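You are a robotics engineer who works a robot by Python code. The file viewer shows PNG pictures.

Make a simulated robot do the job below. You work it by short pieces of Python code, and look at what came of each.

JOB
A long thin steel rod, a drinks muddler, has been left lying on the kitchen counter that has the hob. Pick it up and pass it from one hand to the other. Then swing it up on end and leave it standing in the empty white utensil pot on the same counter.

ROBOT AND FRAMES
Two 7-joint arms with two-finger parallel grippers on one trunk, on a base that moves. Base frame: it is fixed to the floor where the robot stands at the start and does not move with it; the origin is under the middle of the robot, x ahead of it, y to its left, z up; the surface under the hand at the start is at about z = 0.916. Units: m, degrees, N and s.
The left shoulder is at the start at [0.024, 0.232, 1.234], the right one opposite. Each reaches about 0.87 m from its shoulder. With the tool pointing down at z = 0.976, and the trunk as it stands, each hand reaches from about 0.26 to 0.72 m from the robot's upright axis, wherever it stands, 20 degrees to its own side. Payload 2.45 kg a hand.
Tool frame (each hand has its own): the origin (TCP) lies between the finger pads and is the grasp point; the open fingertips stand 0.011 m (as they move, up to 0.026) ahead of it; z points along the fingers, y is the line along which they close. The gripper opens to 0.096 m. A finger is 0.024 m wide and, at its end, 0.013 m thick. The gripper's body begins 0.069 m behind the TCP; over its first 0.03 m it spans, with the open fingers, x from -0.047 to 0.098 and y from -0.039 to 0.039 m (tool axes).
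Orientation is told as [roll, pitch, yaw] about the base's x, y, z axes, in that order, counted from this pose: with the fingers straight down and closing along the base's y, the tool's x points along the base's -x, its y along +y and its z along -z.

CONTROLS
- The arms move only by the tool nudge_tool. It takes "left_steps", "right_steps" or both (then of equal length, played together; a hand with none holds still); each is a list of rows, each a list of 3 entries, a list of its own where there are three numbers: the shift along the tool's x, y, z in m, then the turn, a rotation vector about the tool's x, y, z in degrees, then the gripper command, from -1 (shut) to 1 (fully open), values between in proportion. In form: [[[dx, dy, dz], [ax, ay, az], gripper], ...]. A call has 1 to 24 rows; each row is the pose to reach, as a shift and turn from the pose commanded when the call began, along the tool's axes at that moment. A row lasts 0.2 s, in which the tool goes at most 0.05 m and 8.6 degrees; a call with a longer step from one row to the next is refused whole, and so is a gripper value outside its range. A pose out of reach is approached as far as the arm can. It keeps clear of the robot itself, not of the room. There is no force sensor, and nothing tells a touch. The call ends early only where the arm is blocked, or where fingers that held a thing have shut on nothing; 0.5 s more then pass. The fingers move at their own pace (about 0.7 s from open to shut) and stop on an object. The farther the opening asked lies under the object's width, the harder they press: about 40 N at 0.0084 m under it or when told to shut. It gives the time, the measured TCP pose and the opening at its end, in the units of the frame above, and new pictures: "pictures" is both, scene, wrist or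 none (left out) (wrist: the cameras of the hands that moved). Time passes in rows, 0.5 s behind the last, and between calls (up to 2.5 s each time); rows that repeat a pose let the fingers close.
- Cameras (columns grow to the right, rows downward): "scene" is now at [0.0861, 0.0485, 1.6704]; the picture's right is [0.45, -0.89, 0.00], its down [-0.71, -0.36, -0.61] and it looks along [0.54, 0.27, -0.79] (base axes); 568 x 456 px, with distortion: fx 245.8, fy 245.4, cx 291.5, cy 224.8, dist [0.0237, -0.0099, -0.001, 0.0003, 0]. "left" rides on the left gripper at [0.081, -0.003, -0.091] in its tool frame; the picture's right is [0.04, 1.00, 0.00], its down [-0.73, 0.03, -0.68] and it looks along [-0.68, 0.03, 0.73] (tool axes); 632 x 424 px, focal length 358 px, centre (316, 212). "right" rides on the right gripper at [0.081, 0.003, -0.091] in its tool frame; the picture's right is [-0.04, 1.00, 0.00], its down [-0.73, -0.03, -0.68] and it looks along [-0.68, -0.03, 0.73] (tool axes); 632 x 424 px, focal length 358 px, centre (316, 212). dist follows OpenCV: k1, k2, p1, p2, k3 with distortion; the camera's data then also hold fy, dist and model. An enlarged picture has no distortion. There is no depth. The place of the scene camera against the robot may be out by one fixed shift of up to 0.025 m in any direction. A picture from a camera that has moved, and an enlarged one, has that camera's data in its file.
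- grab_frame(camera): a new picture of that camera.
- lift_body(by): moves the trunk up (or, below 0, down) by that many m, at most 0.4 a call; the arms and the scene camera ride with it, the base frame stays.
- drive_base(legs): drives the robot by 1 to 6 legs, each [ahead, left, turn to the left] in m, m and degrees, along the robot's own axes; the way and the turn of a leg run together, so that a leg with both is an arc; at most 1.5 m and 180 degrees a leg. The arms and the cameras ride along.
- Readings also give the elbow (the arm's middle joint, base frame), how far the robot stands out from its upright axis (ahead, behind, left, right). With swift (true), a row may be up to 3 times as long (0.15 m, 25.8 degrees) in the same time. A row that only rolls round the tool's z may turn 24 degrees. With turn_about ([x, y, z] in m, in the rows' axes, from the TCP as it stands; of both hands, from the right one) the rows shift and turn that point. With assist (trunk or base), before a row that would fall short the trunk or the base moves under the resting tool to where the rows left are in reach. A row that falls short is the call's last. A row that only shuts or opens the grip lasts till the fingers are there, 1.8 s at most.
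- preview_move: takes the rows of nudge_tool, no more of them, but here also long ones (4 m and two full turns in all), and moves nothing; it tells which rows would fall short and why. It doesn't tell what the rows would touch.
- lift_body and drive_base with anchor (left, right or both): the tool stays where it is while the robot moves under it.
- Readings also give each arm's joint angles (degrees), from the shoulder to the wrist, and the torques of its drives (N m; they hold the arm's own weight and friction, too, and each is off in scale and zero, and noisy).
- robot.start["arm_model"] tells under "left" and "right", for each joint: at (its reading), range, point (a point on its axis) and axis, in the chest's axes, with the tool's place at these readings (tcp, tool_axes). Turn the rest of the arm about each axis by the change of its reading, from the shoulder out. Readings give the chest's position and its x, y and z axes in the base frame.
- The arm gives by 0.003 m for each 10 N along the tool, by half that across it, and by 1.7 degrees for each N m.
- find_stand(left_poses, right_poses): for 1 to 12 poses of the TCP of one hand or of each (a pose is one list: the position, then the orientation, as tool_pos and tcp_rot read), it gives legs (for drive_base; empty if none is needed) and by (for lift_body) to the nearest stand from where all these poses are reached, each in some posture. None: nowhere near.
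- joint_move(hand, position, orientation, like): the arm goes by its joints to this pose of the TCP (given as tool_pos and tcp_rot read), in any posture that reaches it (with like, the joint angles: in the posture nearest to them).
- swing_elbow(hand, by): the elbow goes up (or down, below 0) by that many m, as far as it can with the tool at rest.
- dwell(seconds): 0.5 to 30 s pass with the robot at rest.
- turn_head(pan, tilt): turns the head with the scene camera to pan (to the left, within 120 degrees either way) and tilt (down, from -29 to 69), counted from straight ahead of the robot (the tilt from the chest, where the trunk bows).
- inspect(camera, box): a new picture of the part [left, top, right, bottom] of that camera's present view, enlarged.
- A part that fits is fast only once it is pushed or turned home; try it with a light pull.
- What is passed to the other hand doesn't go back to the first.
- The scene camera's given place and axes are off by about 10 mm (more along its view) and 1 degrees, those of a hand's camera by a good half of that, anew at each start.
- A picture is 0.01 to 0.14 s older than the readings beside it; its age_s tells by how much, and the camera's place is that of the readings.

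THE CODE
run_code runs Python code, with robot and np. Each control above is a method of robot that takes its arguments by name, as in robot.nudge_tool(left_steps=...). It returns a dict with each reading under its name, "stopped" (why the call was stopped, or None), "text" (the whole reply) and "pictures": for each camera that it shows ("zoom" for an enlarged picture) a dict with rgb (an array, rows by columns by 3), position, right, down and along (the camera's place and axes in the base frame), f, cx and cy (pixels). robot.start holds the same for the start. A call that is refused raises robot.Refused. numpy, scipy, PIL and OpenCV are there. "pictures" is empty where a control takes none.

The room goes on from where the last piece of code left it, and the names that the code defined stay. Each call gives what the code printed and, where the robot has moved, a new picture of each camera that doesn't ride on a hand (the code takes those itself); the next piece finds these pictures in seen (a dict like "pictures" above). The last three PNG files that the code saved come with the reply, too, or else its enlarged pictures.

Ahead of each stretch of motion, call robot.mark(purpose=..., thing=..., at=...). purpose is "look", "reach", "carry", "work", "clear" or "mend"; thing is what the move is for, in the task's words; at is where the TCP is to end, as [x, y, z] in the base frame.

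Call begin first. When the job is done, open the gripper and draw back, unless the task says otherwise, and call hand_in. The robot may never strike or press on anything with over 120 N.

Request:
begin()

```text
The code runs in /workdir/runs/start0.
clock: 0.0
left_tool_pos: [0.3576, 0.3769, 1.2709]
left_tcp_rot: [0.1, 0.0, 0.0]
left_gripper_width: 0.096
left_joint angles: [-3.6, 124.6, 25.1, 108.7, 128.6, -94.4, 29.6]
left_joint torques: [8.94, 11.18, 6.55, -4.42, 0.04, -0.06, -0.08]
left_elbow: [0.0675, 0.508, 1.4359]
right_tool_pos: [0.5224, -0.0313, 1.36]
right_tcp_rot: [-0.2, 0.1, 0.0]
right_gripper_width: 0.0959
right_joint angles: [124.2, 4.7, -87.4, 48.1, -67.3, 115.1, -130.8]
right_joint torques: [17.44, 4.08, 5.74, -2.72, -0.14, -0.16, -0.22]
right_elbow: [0.3109, -0.2323, 1.421]
trunk travel left (down, up): [-0.401, 0.166]
robot x, y, heading: [0.0009, 0.0004, -0.1]
stands out: [0.575, 0.303, 0.592, 0.298]
chest position: [0.0087, 0.0019, 1.2331]
chest axes: [[0.9998, -0.0001, -0.0218], [0.0, 1.0, -0.0023], [0.0218, 0.0023, 0.9998]]
head pan, tilt: [26.7, 52.3]
at 0 s; pictures: scene
```

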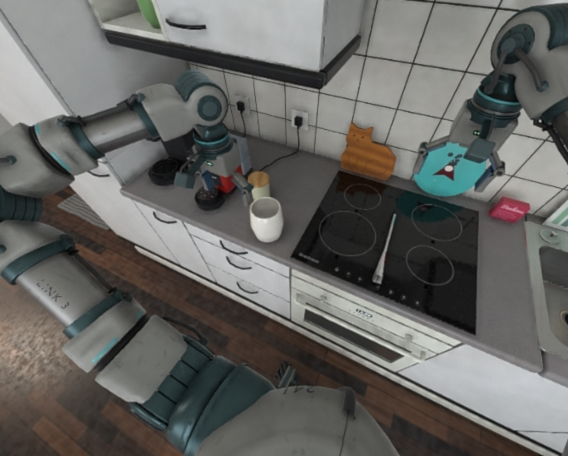

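```python
from PIL import Image
import json
s=robot.start
print({k:v for k,v in s.items() if k not in('pictures','text')})
p=s['pictures']['scene']
print({k:v for k,v in p.items() if k!='rgb'})
def save(pic,name,scale=1):
    im=Image.fromarray(np.array(pic['rgb']).astype(np.uint8))
    if scale!=1: im=im.resize((int(im.width*scale),int(im.height*scale)),Image.LANCZOS)
    im.save(name)
z1=robot.inspect(camera='scene',box=[340,200,440,300])['pictures']['zoom']
save(z1,'z1.png')
z2=robot.inspect(camera='scene',box=[210,160,310,260])['pictures']['zoom']
save(z2,'z2.png')
r0=robot.grab_frame(camera='right')['pictures']['right']
save(r0,'r0.png')
for z in (z1,z2,r0): print({k:v for k,v in z.items() if k!='rgb'},np.array(z['rgb']).shape)
```

```text
{'stopped': None, 'clock': 0.0, 'left_tool_pos': [0.3576, 0.3769, 1.2709], 'left_tcp_rot': [0.1, 0.0, 0.0], 'left_gripper_width': 0.096, 'left_joint angles': [-3.6, 124.6, 25.1, 108.7, 128.6, -94.4, 29.6], 'left_joint torques': [8.94, 11.18, 6.55, -4.42, 0.04, -0.06, -0.08], 'left_elbow': [0.0675, 0.508, 1.4359], 'right_tool_pos': [0.5224, -0.0313, 1.36], 'right_tcp_rot': [-0.2, 0.1, 0.0], 'right_gripper_width': 0.0959, 'right_joint angles': [124.2, 4.7, -87.4, 48.1, -67.3, 115.1, -130.8], 'right_joint torques': [17.44, 4.08, 5.74, -2.72, -0.14, -0.16, -0.22], 'right_elbow': [0.3109, -0.2323, 1.421], 'trunk travel left (down, up)': [-0.401, 0.166], 'robot x, y, heading': [0.0009, 0.0004, -0.1], 'stands out': [0.575, 0.303, 0.592, 0.298], 'chest position': [0.0087, 0.0019, 1.2331], 'chest axes': [[0.9998, -0.0001, -0.0218], [0.0, 1.0, -0.0023], [0.0218, 0.0023, 0.9998]], 'head pan, tilt': [26.7, 52.3], 'arm_model': {'left': {'at': [-3.6, 124.61, 25.1, 108.7, 128.62, -94.42, 29.58], 'range': [[-66.0, 170.0], [-23.0, 147.0], [-147.0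, 147.0], [2.0, 144.0], [-164.0, 164.0], [-115.0, 115.0], [-172.0, 172.0]], 'point': [[0.0158, 0.1585, 0.0016], [0.0158, 0.2295, 0.0017], [0.0192, 0.3141, 0.0603], [0.0554, 0.5042, 0.2059], [0.1531, 0.4756, 0.235], [0.3395, 0.3695, 0.2557], [0.3408, 0.3697, 0.2007]], 'axis': [[0.0001, -1.0, -0.0023], [0.9982, 0.0002, -0.0593], [-0.0336, -0.8217, -0.5689], [0.3792, 0.5161, -0.768], [-0.8651, 0.4923, -0.0964], [-0.4932, -0.8698, -0.0154], [-0.0244, -0.0038, 0.9997]], 'slides': [False, False, False, False, False, False, False], 'tcp': [0.3445, 0.3703, 0.0492], 'tool_axes': [[-0.9997, -0.0002, -0.0244], [-0.0003, 1.0, 0.0038], [0.0244, 0.0038, -0.9997]]}, 'right': {'at': [124.23, 4.75, -87.36, 48.08, -67.32, 115.11, -130.75], 'range': [[-66.0, 170.0], [-23.0, 147.0], [-147.0, 147.0], [2.0, 144.0], [-164.0, 164.0], [-115.0, 115.0], [-172.0, 172.0]], 'point': [[0.0158, -0.1643, 0.0008], [0.0158, -0.2353, 0.0007], [0.1004, -0.2439, 0.0586], [0.2992, -0.2339, 0.1966], [0.3758, -0.1866, 0.2523], [0.5009, -0.0392, 0.3473], [0.5022, -0.039, 0.2923]], 'axis': [[0.0001, -1.0, -0.0023], [0.5653, 0.002, -0.8249], [0.8221, -0.084, 0.5631], [-0.5678, -0.0478, 0.8218], [0.5806, 0.6844, 0.441], [-0.7574, 0.6528, -0.016], [0.0243, 0.0036, -0.9997]], 'slides': [False, False, False, False, False, False, False], 'tcp': [0.5059, -0.0384, 0.1407], 'tool_axes': [[-0.9997, 0.0, -0.0243], [-0.0001, 1.0, 0.0036], [0.0243, 0.0036, -0.9997]]}}}
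{'position': array([0.0861, 0.0485, 1.6704]), 'right': array([ 4.492e-01, -8.934e-01,  6.000e-04]), 'down': array([-0.7091, -0.3569, -0.6082]), 'along': array([ 0.5435,  0.2728, -0.7938]), 'f': 245.8, 'cx': 291.5, 'cy': 224.8, 'fy': 245.4, 'dist': array([ 0.0237, -0.0099, -0.001 ,  0.0003,  0.    ]), 'model': 'radial', 'age_s': 0.032}
{'position': array([0.0861, 0.0485, 1.6704]), 'right': array([ 4.492e-01, -8.934e-01,  6.000e-04]), 'down': array([-0.7091, -0.3569, -0.6082]), 'along': array([ 0.5435,  0.2728, -0.7938]), 'f': 1114.5, 'cx': -159.9, 'cy': 112.2, 'age_s': 0.032} (453, 568, 3)
{'position': array([0.0861, 0.0485, 1.6704]), 'right': array([ 4.492e-01, -8.934e-01,  6.000e-04]), 'down': array([-0.7091, -0.3569, -0.6082]), 'along': array([ 0.5435,  0.2728, -0.7938]), 'f': 1114.5, 'cx': 426.3, 'cy': 293.2, 'age_s': 0.032} (453, 568, 3)
{'position': array([ 0.4392, -0.0274,  1.4505]), 'right': array([ 0.0395,  0.9992, -0.002 ]), 'down': array([ 0.7357, -0.0278,  0.6768]), 'along': array([ 0.6762, -0.0283, -0.7362]), 'f': 358.3, 'cx': 316.0, 'cy': 212.0, 'age_s': 0.022} (424, 632, 3)
at 0 s; pictures: z1.png, z2.png, r0.png
```

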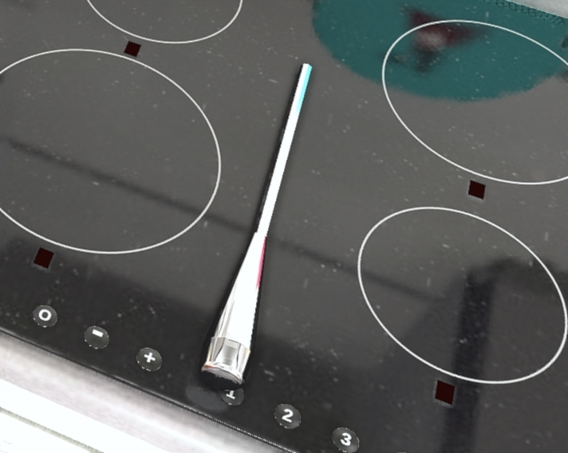

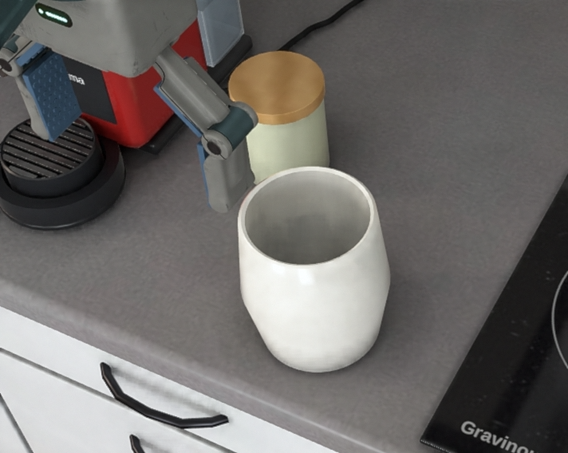

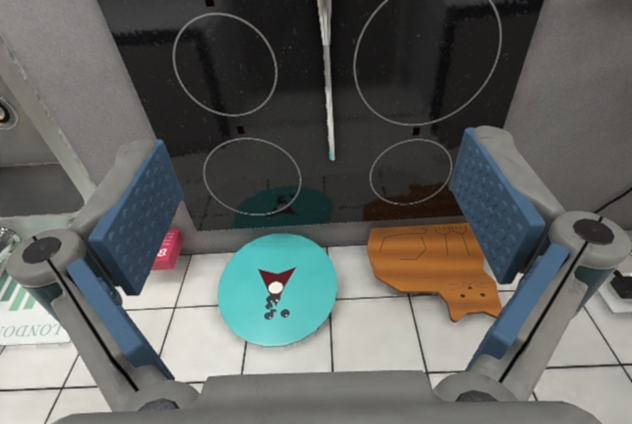

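```python
l0=robot.grab_frame(camera='left')['pictures']['left']
save(l0,'l0.png',2)
s0=robot.grab_frame(camera='scene')['pictures']['scene']
save(s0,'s0.png',2.5)
save(r0,'r0.png',2)
print({k:v for k,v in l0.items() if k!='rgb'})
```

```text
{'position': array([0.2766, 0.3735, 1.3613]), 'right': array([-0.0402,  0.9992, -0.0017]), 'down': array([0.7338, 0.0307, 0.6787]), 'along': array([ 0.6783,  0.0261, -0.7344]), 'f': 358.3, 'cx': 316.0, 'cy': 212.0, 'age_s': 0.028}
at 0 s; pictures: l0.png, s0.png, r0.png
```

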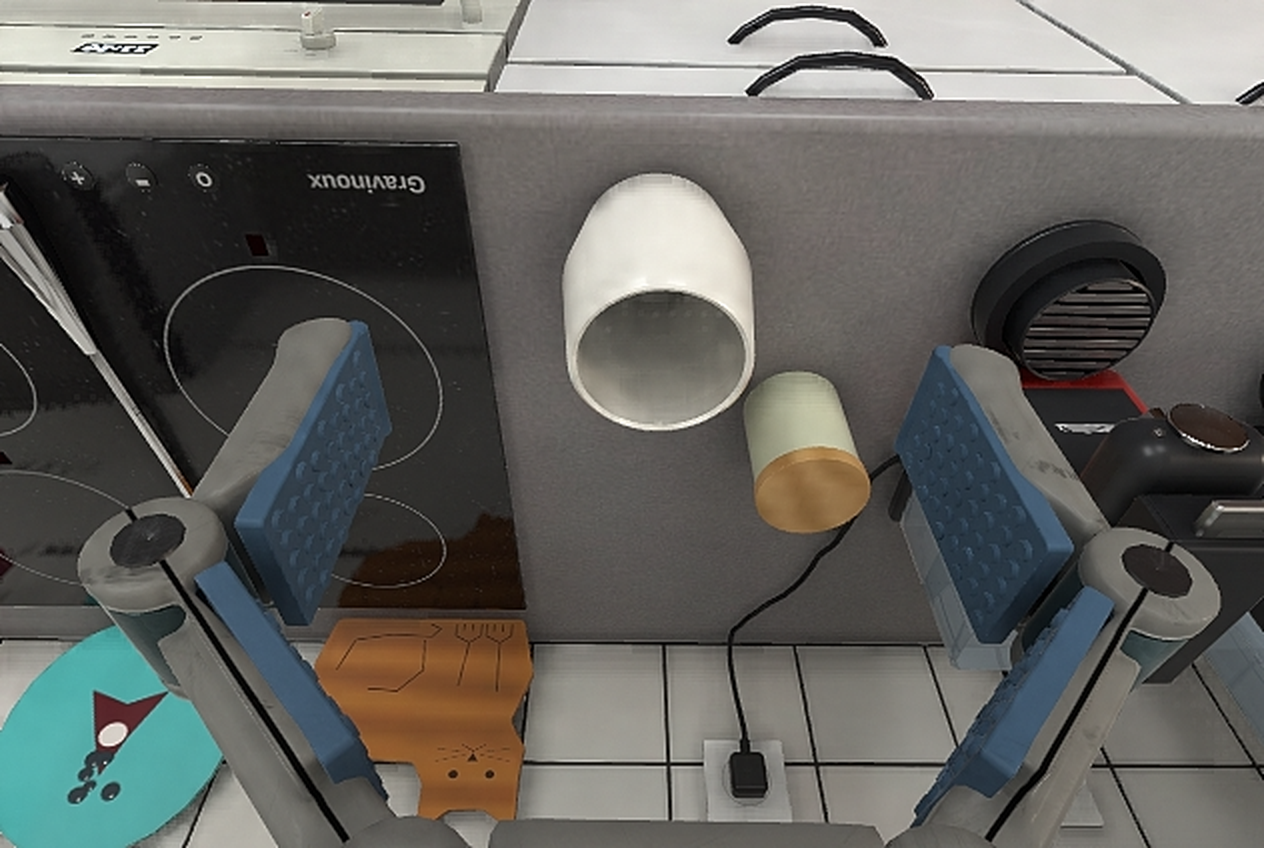

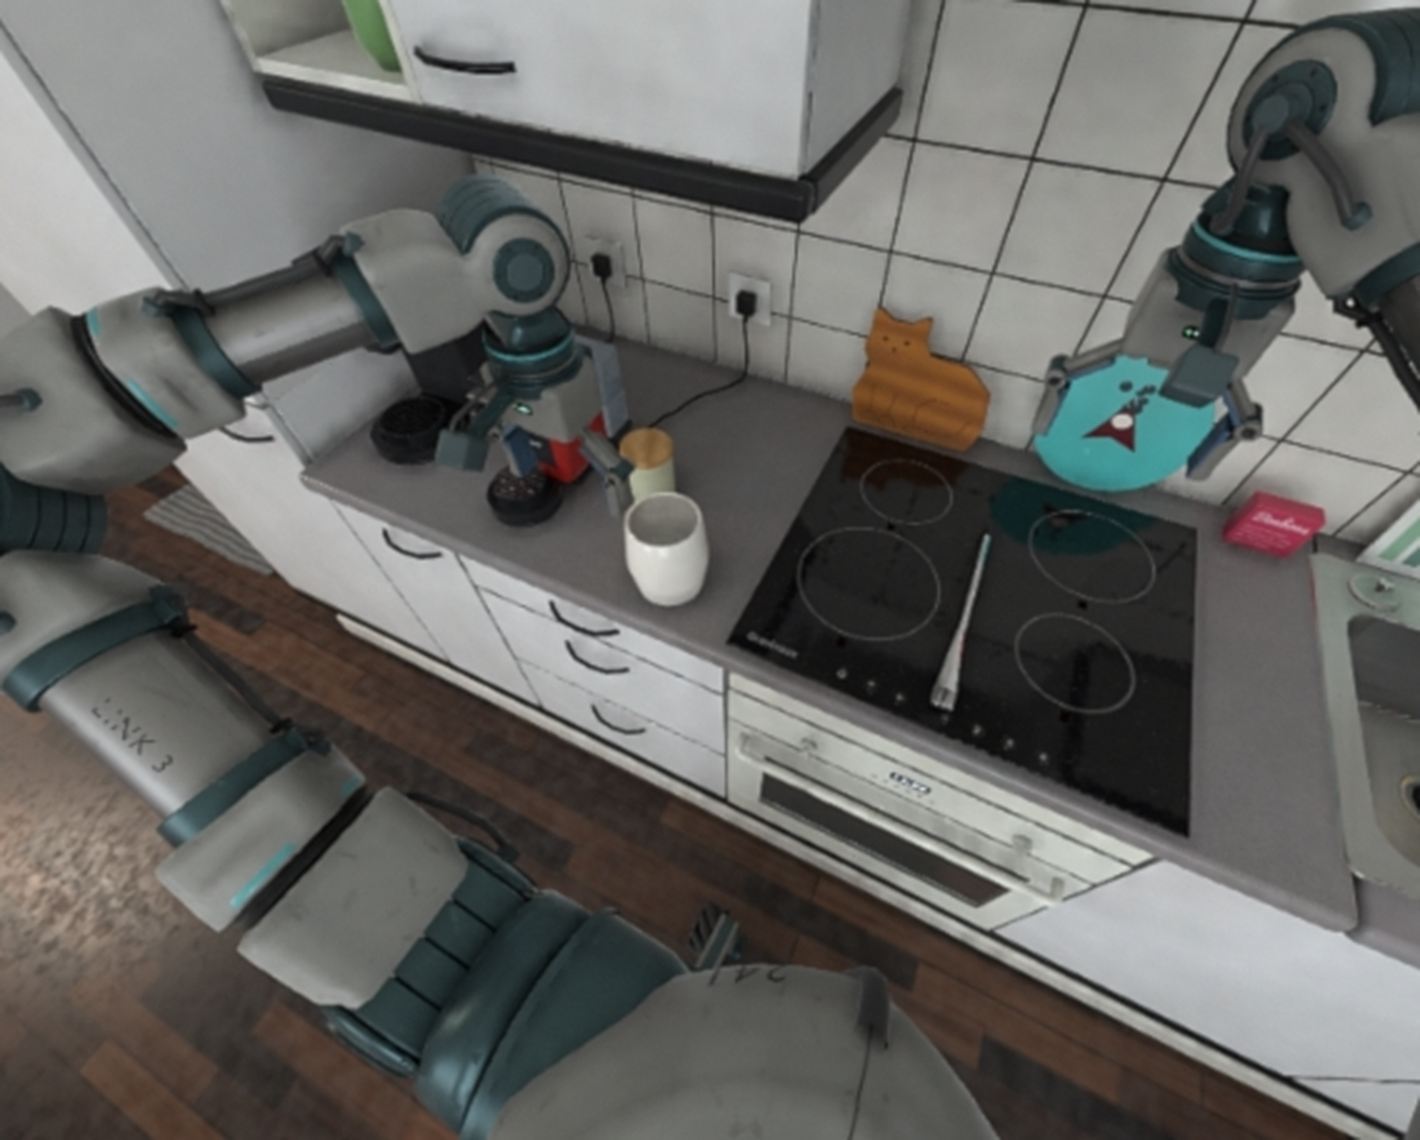

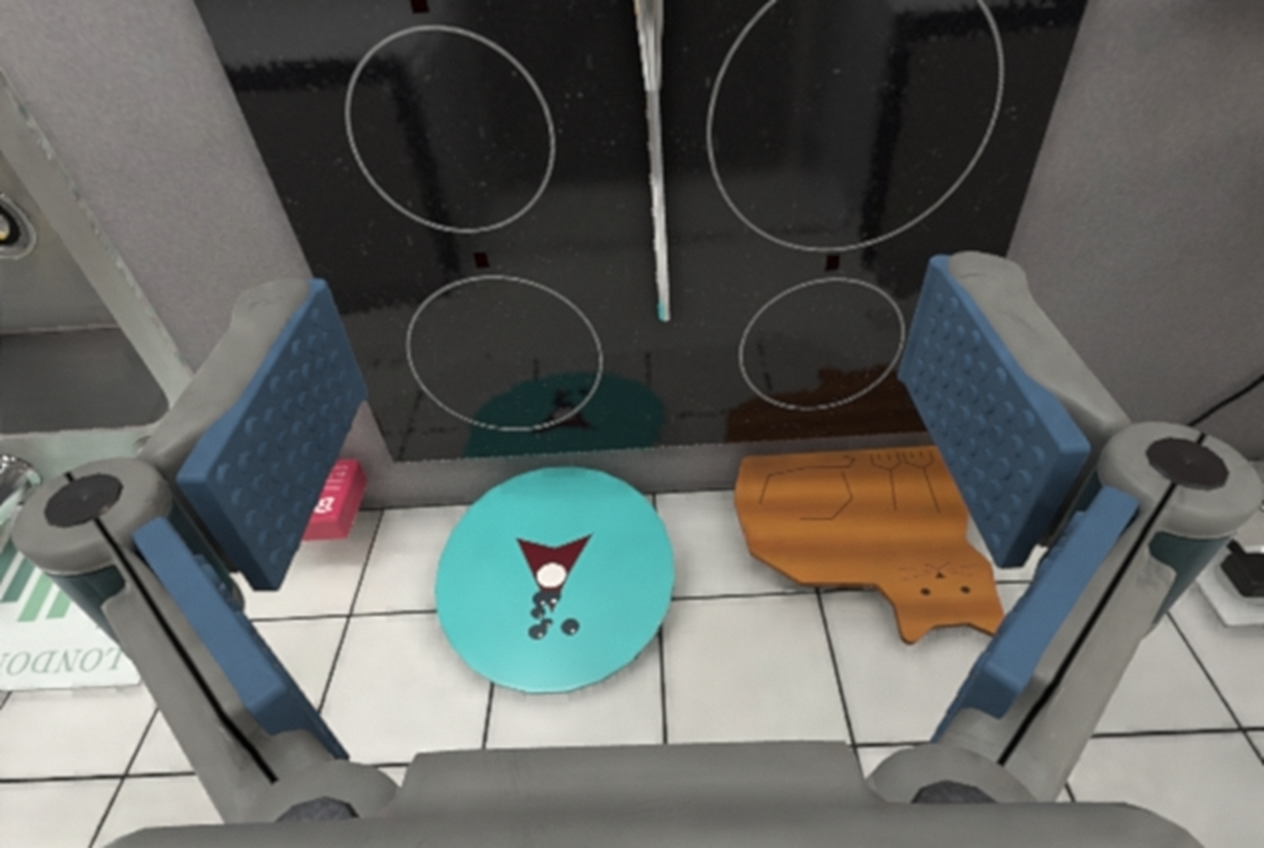

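```python
import cv2
from scipy.spatial.transform import Rotation as Rot
from scipy.optimize import least_squares
np.set_printoptions(precision=4,suppress=True,linewidth=160)
def ray(p,u,v,sc=1):
    if sc!=1: u=(u+.5)/sc-.5; v=(v+.5)/sc-.5
    f=p['f'];fy=p.get('fy',f)
    if p.get('dist') is not None:
        K=np.array([[f,0,p['cx']],[0,fy,p['cy']],[0,0,1]])
        x,y=cv2.undistortPoints(np.array([[[u,v]]],float),K,np.array(p['dist']))[0,0]
    else: x=(u-p['cx'])/f;y=(v-p['cy'])/fy
    d=np.array(p['along'])+x*np.array(p['right'])+y*np.array(p['down'])
    return np.array(p['position']),d/np.linalg.norm(d)
def onz(r,z): o,d=r; return o+d*(z-o[2])/d[2]
def tri(*rs):
    A=sum(np.eye(3)-np.outer(d,d) for o,d in rs);b=sum((np.eye(3)-np.outer(d,d))@o for o,d in rs)
    x=np.linalg.solve(A,b); return x,[round(float(np.linalg.norm(np.cross(x-o,d))),4) for o,d in rs]
def proj(p,X):
    X=np.atleast_2d(X)-np.array(p['position'])
    c=np.stack([X@p['right'],X@p['down'],X@p['along']],1)
    f=p['f'];fy=p.get('fy',f)
    K=np.array([[f,0,p['cx']],[0,fy,p['cy']],[0,0,1]],float)
    return cv2.projectPoints(c,np.zeros(3),np.zeros(3),K,np.array(p.get('dist',np.zeros(5)),float))[0][:,0]
P={'tip':[ray(z1,306,65),ray(r0,664,319,2)],
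'neck':[ray(z1,261,234),ray(r0,652,90,2),ray(l0,92,353,2)],
'sq1':[ray(z1,133,48),ray(r0,833,262,2)],
'sq2':[ray(z1,477,190),ray(r0,481,260,2)],
'sq3':[ray(z1,444,391),ray(r0,419,4,2)],
'sq4':[ray(z1,44,258),ray(l0,258,244,2)],
'O':[ray(z1,45,314),ray(l0,204,179,2)],
'+':[ray(z1,149,358),ray(l0,78,177,2)],
'corner':[ray(z2,420,441),ray(l0,458,144,2)],
'potrim':[ray(z2,308,215),ray(l0,660,358,2)],
'jar':[ray(z2,277,82),ray(l0,812,494,2)],
}
for k,v in P.items(): print(k,*tri(*v),[onz(r,0.921) for r in v])
print(onz(ray(z1,222,375),0.937))
z3=robot.inspect(camera='scene',box=[355,245,405,295])['pictures']['zoom'];save(z3,'z3.png',2)
z4=robot.inspect(camera='left',box=[0,70,150,260])['pictures']['zoom'];save(z4,'z4.png',2)
z5=robot.inspect(camera='right',box=[250,0,400,170])['pictures']['zoom'];save(z5,'z5.png',2)
```

```text
tip [ 0.7252 -0.0203  1.028 ] [0.0033, 0.0033] [array([ 0.8292, -0.035 ,  0.921 ]), array([ 0.8   , -0.0149,  0.921 ])]
neck [ 0.6155 -0.0268  0.9347] [0.017, 0.0131, 0.0089] [array([ 0.64  , -0.0418,  0.921 ]), array([ 0.6072, -0.0214,  0.921 ]), array([ 0.6259, -0.0282,  0.921 ])]
sq1 [0.6952 0.0993 1.0126] [0.0, 0.0] [array([0.78  , 0.1064, 0.921 ]), array([0.7487, 0.1258, 0.921 ])]
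sq2 [ 0.6956 -0.1561  0.9917] [0.0085, 0.0085] [array([ 0.7591, -0.187 ,  0.921 ]), array([ 0.7357, -0.1659,  0.921 ])]
sq3 [ 0.5378 -0.1667  0.969 ] [0.0074, 0.0074] [array([ 0.5691, -0.1897,  0.921 ]), array([ 0.548 , -0.1722,  0.921 ])]
sq4 [0.5569 0.1051 0.8842] [0.0077, 0.0077] [array([0.5434, 0.1023, 0.921 ]), array([0.5271, 0.1282, 0.921 ])]
O [0.5053 0.0871 0.8916] [0.0086, 0.0086] [array([0.4988, 0.0849, 0.921 ]), array([0.4822, 0.1082, 0.921 ])]
+ [0.5048 0.0047 0.8951] [0.0078, 0.0078] [array([0.4994, 0.0053, 0.921 ]), array([0.4841, 0.0287, 0.921 ])]
corner [0.4819 0.2591 0.8749] [0.0098, 0.0098] [array([0.4691, 0.2461, 0.921 ]), array([0.4532, 0.2725, 0.921 ])]
potrim [0.5736 0.4034 0.9855] [0.0081, 0.0081] [array([0.6304, 0.4402, 0.921 ]), array([0.6127, 0.4075, 0.921 ])]
jar [0.7761 0.5624 0.9108] [0.0012, 0.0012] [array([0.7682, 0.5566, 0.921 ]), array([0.7632, 0.5574, 0.921 ])]
[ 0.5011 -0.0435  0.937 ]
at 0 s; pictures: z3.png, z4.png, z5.png
```

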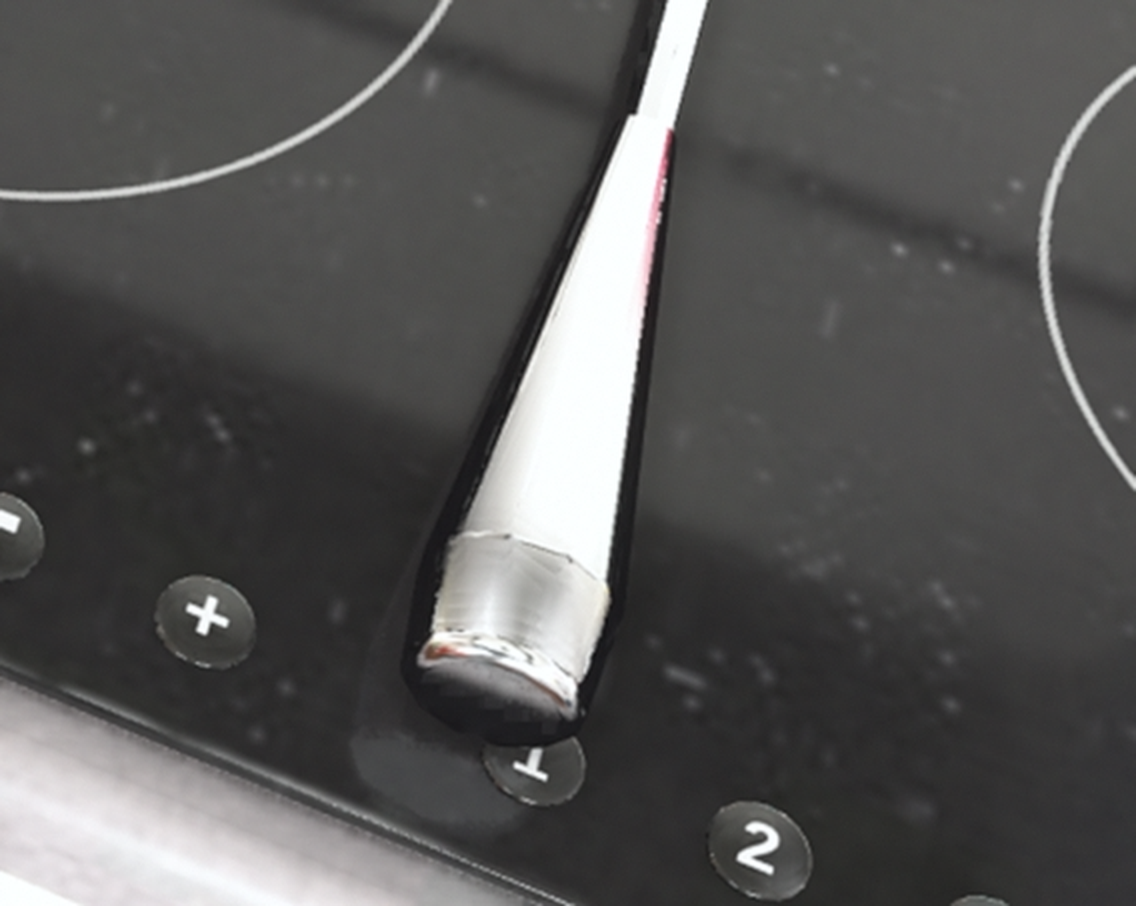

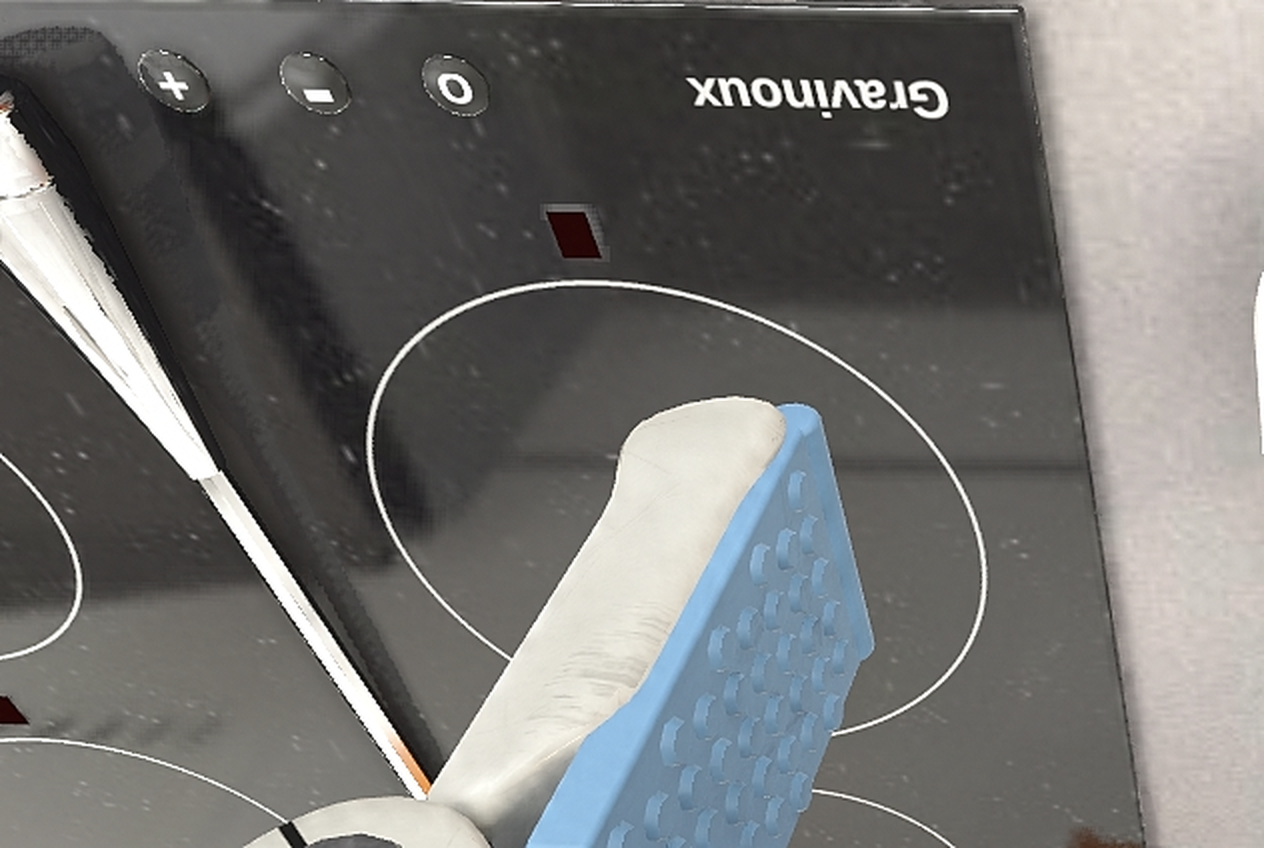

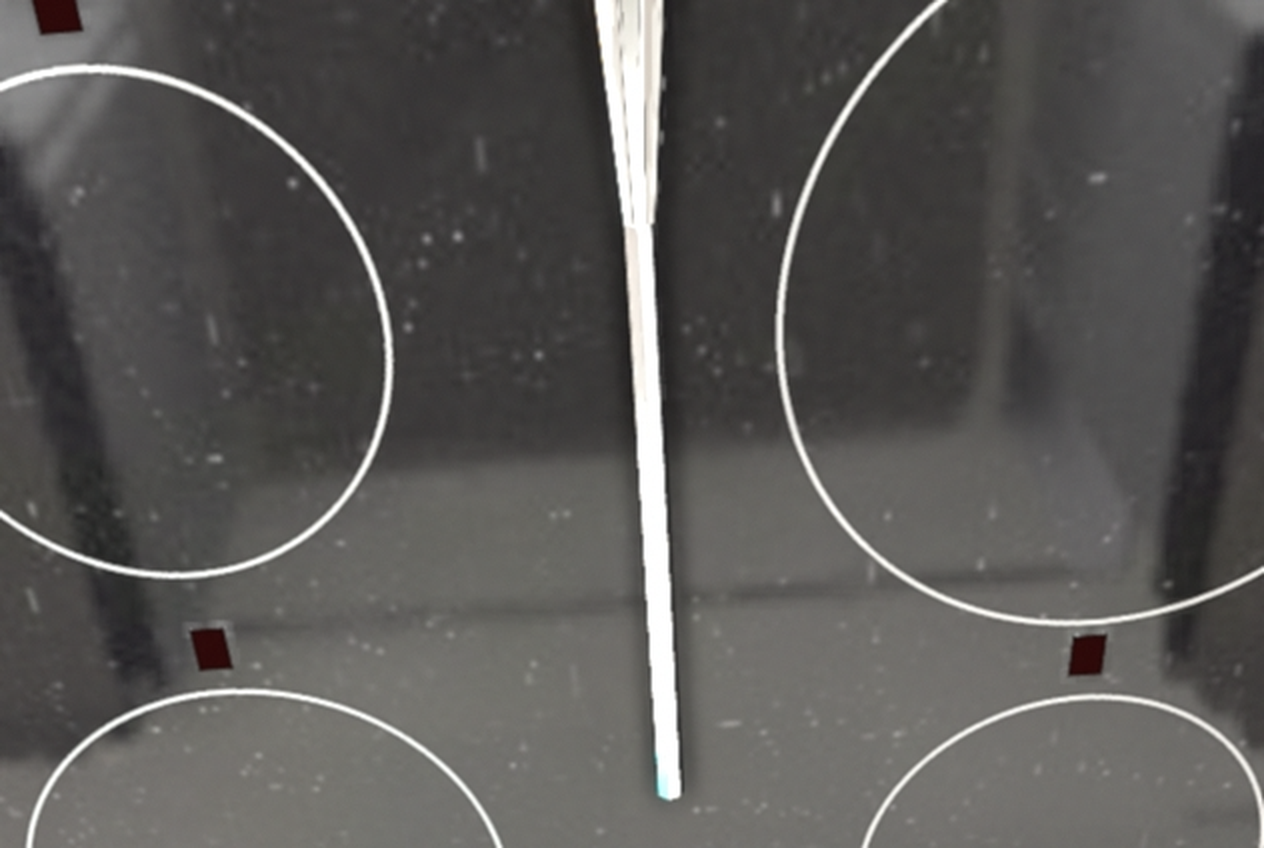

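```python
fa=robot.inspect(camera='right',box=[0,125,255,305])['pictures']['zoom'];save(fa,'fa.png',2)
fb=robot.inspect(camera='right',box=[377,115,632,295])['pictures']['zoom'];save(fb,'fb.png',2)
R0=np.diag([-1.,1,-1])
def R_of(rpy): return Rot.from_euler('xyz',rpy,degrees=True).as_matrix()@R0
def rpy_of(R): return Rot.from_matrix(R@R0.T).as_euler('xyz',degrees=True)
def pose(r,h): return np.array(r[h+'_tool_pos']),R_of(r[h+'_tcp_rot'])
for h,pic in (('right',r0),('left',l0)):
    t,R=pose(s,h)
    print(h,R.T@(pic['position']-t),R.T@pic['right'],R.T@pic['down'],R.T@pic['along'])
    pts=np.array([[x,y,z] for y in(-.048,.048) for z in (.011,-.026) for x in (.012,-.012)])
    print(np.c_[pts,(proj(pic,pts@R.T+t)+.5)*2-.5])
```

```text
right [ 0.0834  0.0036 -0.0904] [-0.0395  0.9992 -0.0016] [-0.7345 -0.0302 -0.678 ] [-0.6775 -0.0257  0.7351]
[[  0.012   -0.048    0.011  350.4354 339.3551]
 [ -0.012   -0.048    0.011  387.9273 439.1571]
 [  0.012   -0.048   -0.026  271.7598 500.8199]
 [ -0.012   -0.048   -0.026  329.5521 601.4094]
 [  0.012    0.048    0.011  909.4492 320.577 ]
 [ -0.012    0.048    0.011  881.7367 424.3788]
 [  0.012    0.048   -0.026  989.5826 480.8583]
 [ -0.012    0.048   -0.026  943.3041 586.6209]]
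left [ 0.081  -0.0032 -0.0904] [0.0402 0.9992 0.0034] [-0.7338  0.0319 -0.6786] [-0.6783  0.0248  0.7344]
[[  0.012   -0.048    0.011  351.3533 307.5395]
 [ -0.012   -0.048    0.011  379.8291 413.9845]
 [  0.012   -0.048   -0.026  268.2158 466.8546]
 [ -0.012   -0.048   -0.026  316.1586 576.0364]
 [  0.012    0.048    0.011  917.7126 327.7116]
 [ -0.012    0.048    0.011  879.2887 429.9645]
 [  0.012    0.048   -0.026  998.0169 488.7942]
 [ -0.012    0.048   -0.026  938.5334 592.4476]]
at 0 s; pictures: fa.png, fb.png
```

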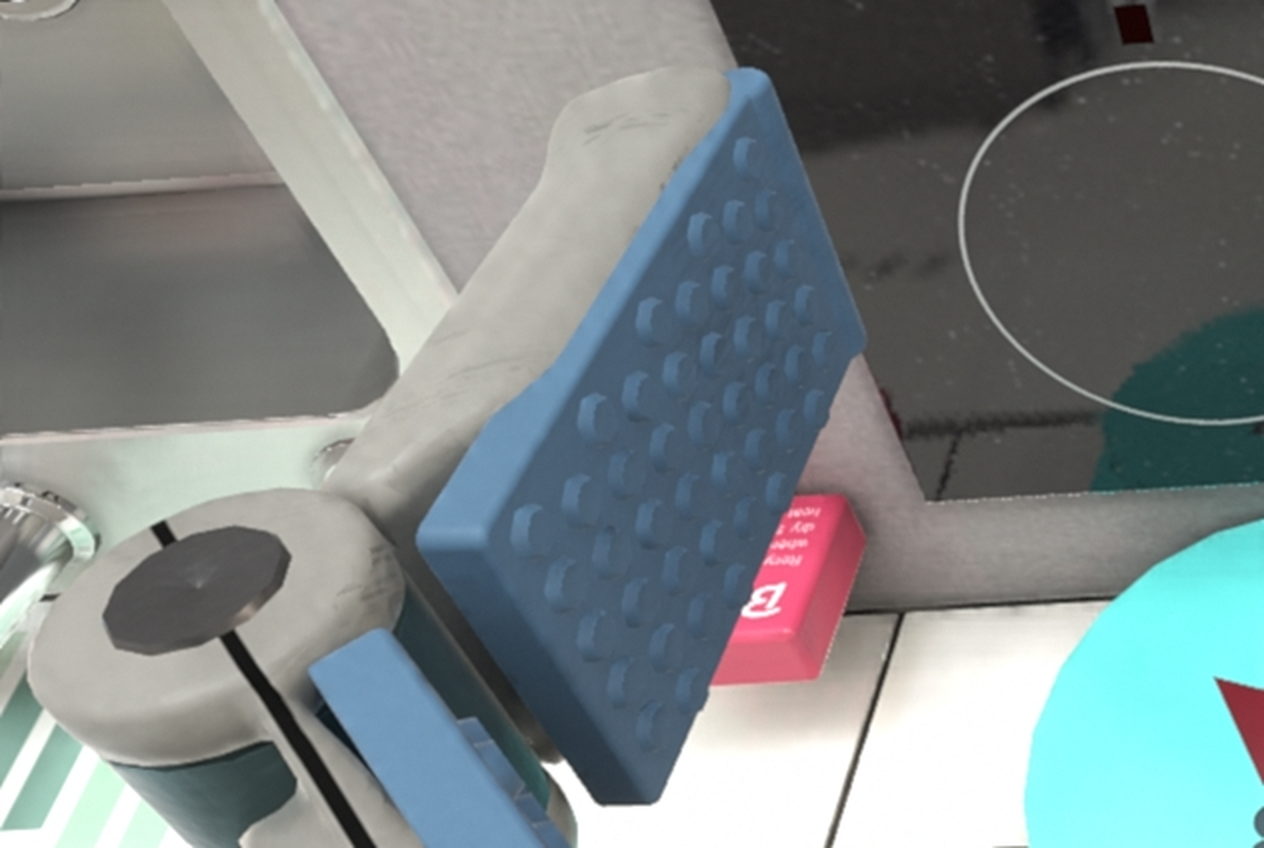

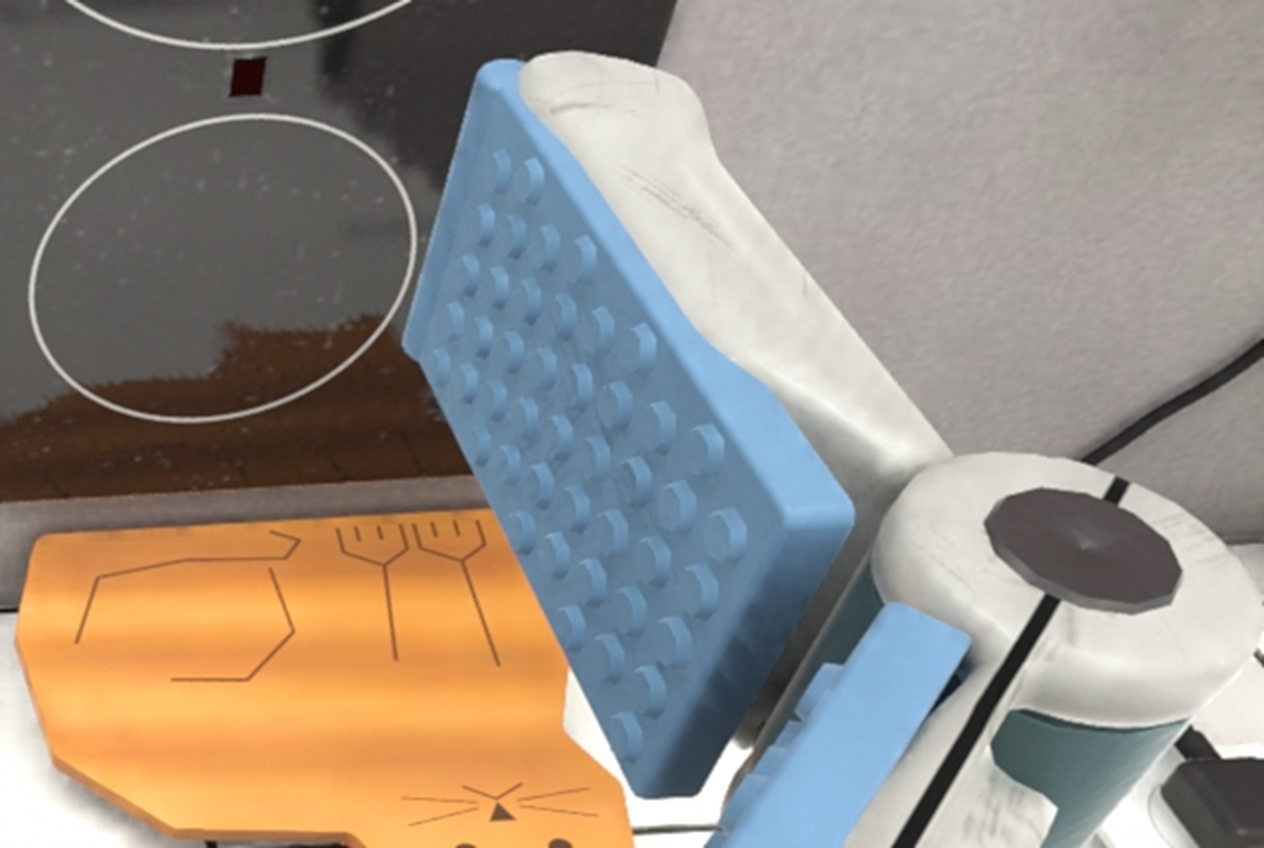

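```python
def corr(p,e):
    M=np.stack([p['right'],p['down'],p['along']],1)
    U,_,Vt=np.linalg.svd(M);M=U@Vt
    M2=M@Rot.from_rotvec(e[3:]).as_matrix()
    q={k:v for k,v in p.items()}
    q['position']=np.array(p['position'])+M@e[:3];q['right'],q['down'],q['along']=M2.T
    return q
def px(u,v,sc): return np.array([(u+.5)/sc-.5,(v+.5)/sc-.5])
# nominal camera in tool frame
NOM={}
for h,pic,pos in (('right',r0,[.081,.003,-.091]),('left',l0,[.081,-.003,-.091])):
    sg=1 if h=='left' else -1
    M=np.array([[.04*sg,.9992,.0025*sg],[-.7341,.031*sg,-.6783],[-.6779,.0253*sg,.7347]]).T
    NOM[h]=(np.array(pos),M)
def toolcam(h,pic):
    q=dict(pic);q['position']=NOM[h][0];q['right'],q['down'],q['along']=NOM[h][1].T;return q
padobs=[('right',fa,-1,[(765,68),(867,347),(490,545),(657,804),(199,583)],3),
('right',fb,1,[(481,60),(401,345),(783,513),(637,798),(1087,543)],3),
('left',l0,-1,[(364,321),(392,430),(268,524),(309,625),(147,537)],2),
('left',l0,1,[(937,346),(894,452),(1040,548),(979,643),(1158,566)],2)]
obs=[('tip','scene',z1,306,65,1),('tip','right',z5,669,796,2),
('neck','scene',z3,650,128,2),('neck','right',z5,639,224,2),('neck','left',z4,207,474,2),
('sq1','scene',z1,133,48,1),('sq1','right',z5,1087,655,2),
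('sq2','scene',z1,477,190,1),('sq2','right',z5,211,649,2),
('sq3','scene',z1,444,391,1),('sq3','right',z5,55,7,2),
('sq4','scene',z1,44,258,1),('sq4','left',z4,574,235,2),
('O','scene',z1,45,314,1),('O','left',z4,456,85,2),
('plus','scene',z3,206,622,2),('plus','left',z4,174,81,2),
('cFL','scene',z2,420,441,1),('cFL','left',l0,458,144,2),
('cBL','scene',s0,847,428,2.5),('cBL','left',l0,525,609,2),
('cBR','scene',s0,1197,515,2.5),('cBR','right',r0,394,462,2),
('eyeL','scene',s0,885,347,2.5),('eyeL','right',r0,965,590,2),('eyeL','left',l0,490,774,2),
('eyeR','scene',s0,904,351,2.5),('eyeR','right',r0,925,592,2),('eyeR','left',l0,453,774,2),
('dot','scene',s0,1122,422,2.5),('dot','right',r0,551,575,2),('dot','left',l0,113,735,2),
]
plane={'sq1','sq2','sq3','sq4','O','plus','cFL','cBL','cBR'}
def BA(obs,verbose=True,zsig=.004):
    names=list(dict.fromkeys(o[0] for o in obs))
    X0=[]
    for n in names:
        rs=[ray(o[2],o[3],o[4],o[5]) for o in obs if o[0]==n]
        X0.append(tri(*rs)[0] if n in('eyeL','eyeR','dot') else onz(rs[-1],.92))
    ci={'scene':0,'right':1,'left':2}
    x0=np.r_[np.zeros(18),.918,[.048,.012,.011,.049,.012,-.027,.0135,.062,-.03],np.ravel(X0)]
    def res(x):
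        E=x[:18].reshape(3,6);zh=x[18];g=x[19:28];X=x[28:].reshape(-1,3)
        r=[E[0,:3]/.015,E[0,3:]/np.radians(1),E[1,:3]/.004,E[1,3:]/np.radians(.5),E[2,:3]/.004,E[2,3:]/np.radians(.5),[(zh-.918)/zsig],
           [(g[0]-.048)/.0004,(g[1]-.012)/.001,(g[2]-.011)/.0007,(g[3]-.049)/.001]]
        for h,pic,sg,uv,sig in padobs:
            pts=np.array([[g[1],sg*g[0],g[2]],[-g[1],sg*g[0],g[2]],[g[4],sg*g[3],g[5]],[-g[4],sg*g[3],g[5]],[g[6],sg*g[7],g[8]]])
            r.append(((proj(corr(toolcam(h,pic),E[ci[h]]),pts)-np.array([px(u,v,2) for u,v in uv]))/(sig/2)).ravel())
        for n,c,pic,u,v,sc in obs:
            r.append((proj(corr(pic,E[ci[c]]),X[names.index(n)])[0]-px(u,v,sc))/(pic['f']*.002))
        for i,n in enumerate(names):
            if n in plane: r.append([(X[i,2]-zh)/.0003])
        return np.concatenate(r)
    sol=least_squares(res,x0,x_scale=.01)
    x=sol.x;C=np.linalg.inv(sol.jac.T@sol.jac);sd=np.sqrt(np.diag(C))
    E=dict(zip(ci,x[:18].reshape(3,6)));X=dict(zip(names,x[28:].reshape(-1,3)))
    if verbose:
        print('cost',sol.cost,len(sol.fun)-len(x),'zh',x[18],sd[18],'g',x[19:28])
        for k,e in E.items(): print(k,e[:3],np.degrees(e[3:]))
        for i,(k,v) in enumerate(X.items()): print(k,v,sd[28+3*i:31+3*i])
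    return E,X,x[18],sol
E,X,zh,sol=BA(obs)
print(np.round(sol.fun,1))
S=lambda p:corr(p,E['scene'])
print('head end',onz(ray(S(z3),495,695,2),zh+.02),'cone base L,R',onz(ray(S(z3),424,545,2),zh+.02),onz(ray(S(z3),622,612,2),zh+.02))
pa=robot.inspect(camera='left',box=[250,75,410,225])['pictures']['zoom'];save(pa,'pa.png',2)
pb=robot.inspect(camera='scene',box=[237,190,297,250])['pictures']['zoom'];save(pb,'pb.png',2)
```

```text
cost 60.35485249638576 66 zh 0.9181085069586915 0.0025406454890182736 g [ 0.0481  0.0123  0.0109  0.0491  0.0112 -0.0316  0.012   0.0617 -0.0346]
scene [ 0.001   0.0004 -0.0204] [-0.1647 -2.1123  0.4415]
right [-0.0009  0.0067  0.0083] [0.2614 0.594  0.2641]
left [-0.0036 -0.0023  0.0008] [ 0.4726  0.2584 -0.2215]
tip [ 0.8081 -0.0081  0.9193] [0.0082 0.0019 0.0104]
neck [ 0.6121 -0.0161  0.9298] [0.0025 0.0015 0.003 ]
sq1 [0.7592 0.1324 0.9181] [0.0034 0.0018 0.0026]
sq2 [ 0.7429 -0.1601  0.9181] [0.0032 0.0022 0.0026]
sq3 [ 0.5553 -0.1673  0.9181] [0.0023 0.0018 0.0026]
sq4 [0.5245 0.1262 0.9181] [0.0022 0.0017 0.0026]
O [0.4785 0.1071 0.9181] [0.0021 0.0017 0.0026]
plus [0.4807 0.0273 0.9181] [0.0021 0.0019 0.0026]
cFL [0.4489 0.2707 0.9181] [0.0019 0.0013 0.0026]
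cBL [0.9547 0.2841 0.9181] [0.0054 0.0023 0.0026]
cBR [ 0.9822 -0.2921  0.9181] [0.0053 0.0034 0.0026]
eyeL [1.0184 0.261  1.0648] [0.0054 0.0021 0.0034]
eyeR [1.019  0.2249 1.0653] [0.0055 0.0021 0.0034]
dot [ 1.0236 -0.1259  1.0318] [0.0068 0.0028 0.0043]
[ 0.1  0.  -1.4 -0.2 -2.1  0.4 -0.2  1.7  2.1  0.5  1.2  0.5 -0.9 -0.6  0.2  0.9  0.5 -0.4  0.   0.3  0.3 -0.1  0.1 -0.2  0.   0.4 -0.2  0.2 -1.5  0.4  0.1
 -0.7  0.4  0.7 -0.2  0.9  1.  -0.9  1.6  0.2 -0.5 -0.3 -0.5  1.1  0.8  0.3  0.5 -1.6  0.3  1.1 -0.1 -0.3 -0.2 -0.8 -0.6 -0.2 -1.8  1.9  0.2 -0.2 -0.2 -1.1
  0.4  0.1  0.1  0.1  0.  -0.4 -0.4 -0.3 -0.  -0.  -0.1  0.2  1.3  0.4  0.6 -0.  -1.9 -0.5 -0.9  0.3 -2.5 -0.5 -1.  -0.1  0.5  0.   0.3 -0.   1.2  0.2  0.4
 -0.3 -0.3 -0.2  0.   0.7  1.1  0.5  0.2  0.1  1.4  0.3  1.   0.4  5.2  1.8  3.2 -0.9 -2.2 -0.3 -0.7 -0.6 -0.6  0.5 -1.7  0.2 -0.7 -0.2 -0.5 -0.8 -1.3 -0.7
 -0.1 -0.2 -0.6  0.  -0.1 -0.2  0.   0.1 -0.1  0.1 -0.   0.1]
head end [ 0.4792 -0.0225  0.9381] cone base L,R [ 0.5017 -0.0031  0.9381] [ 0.5048 -0.0381  0.9381]
at 0 s; pictures: pa.png, pb.png
```

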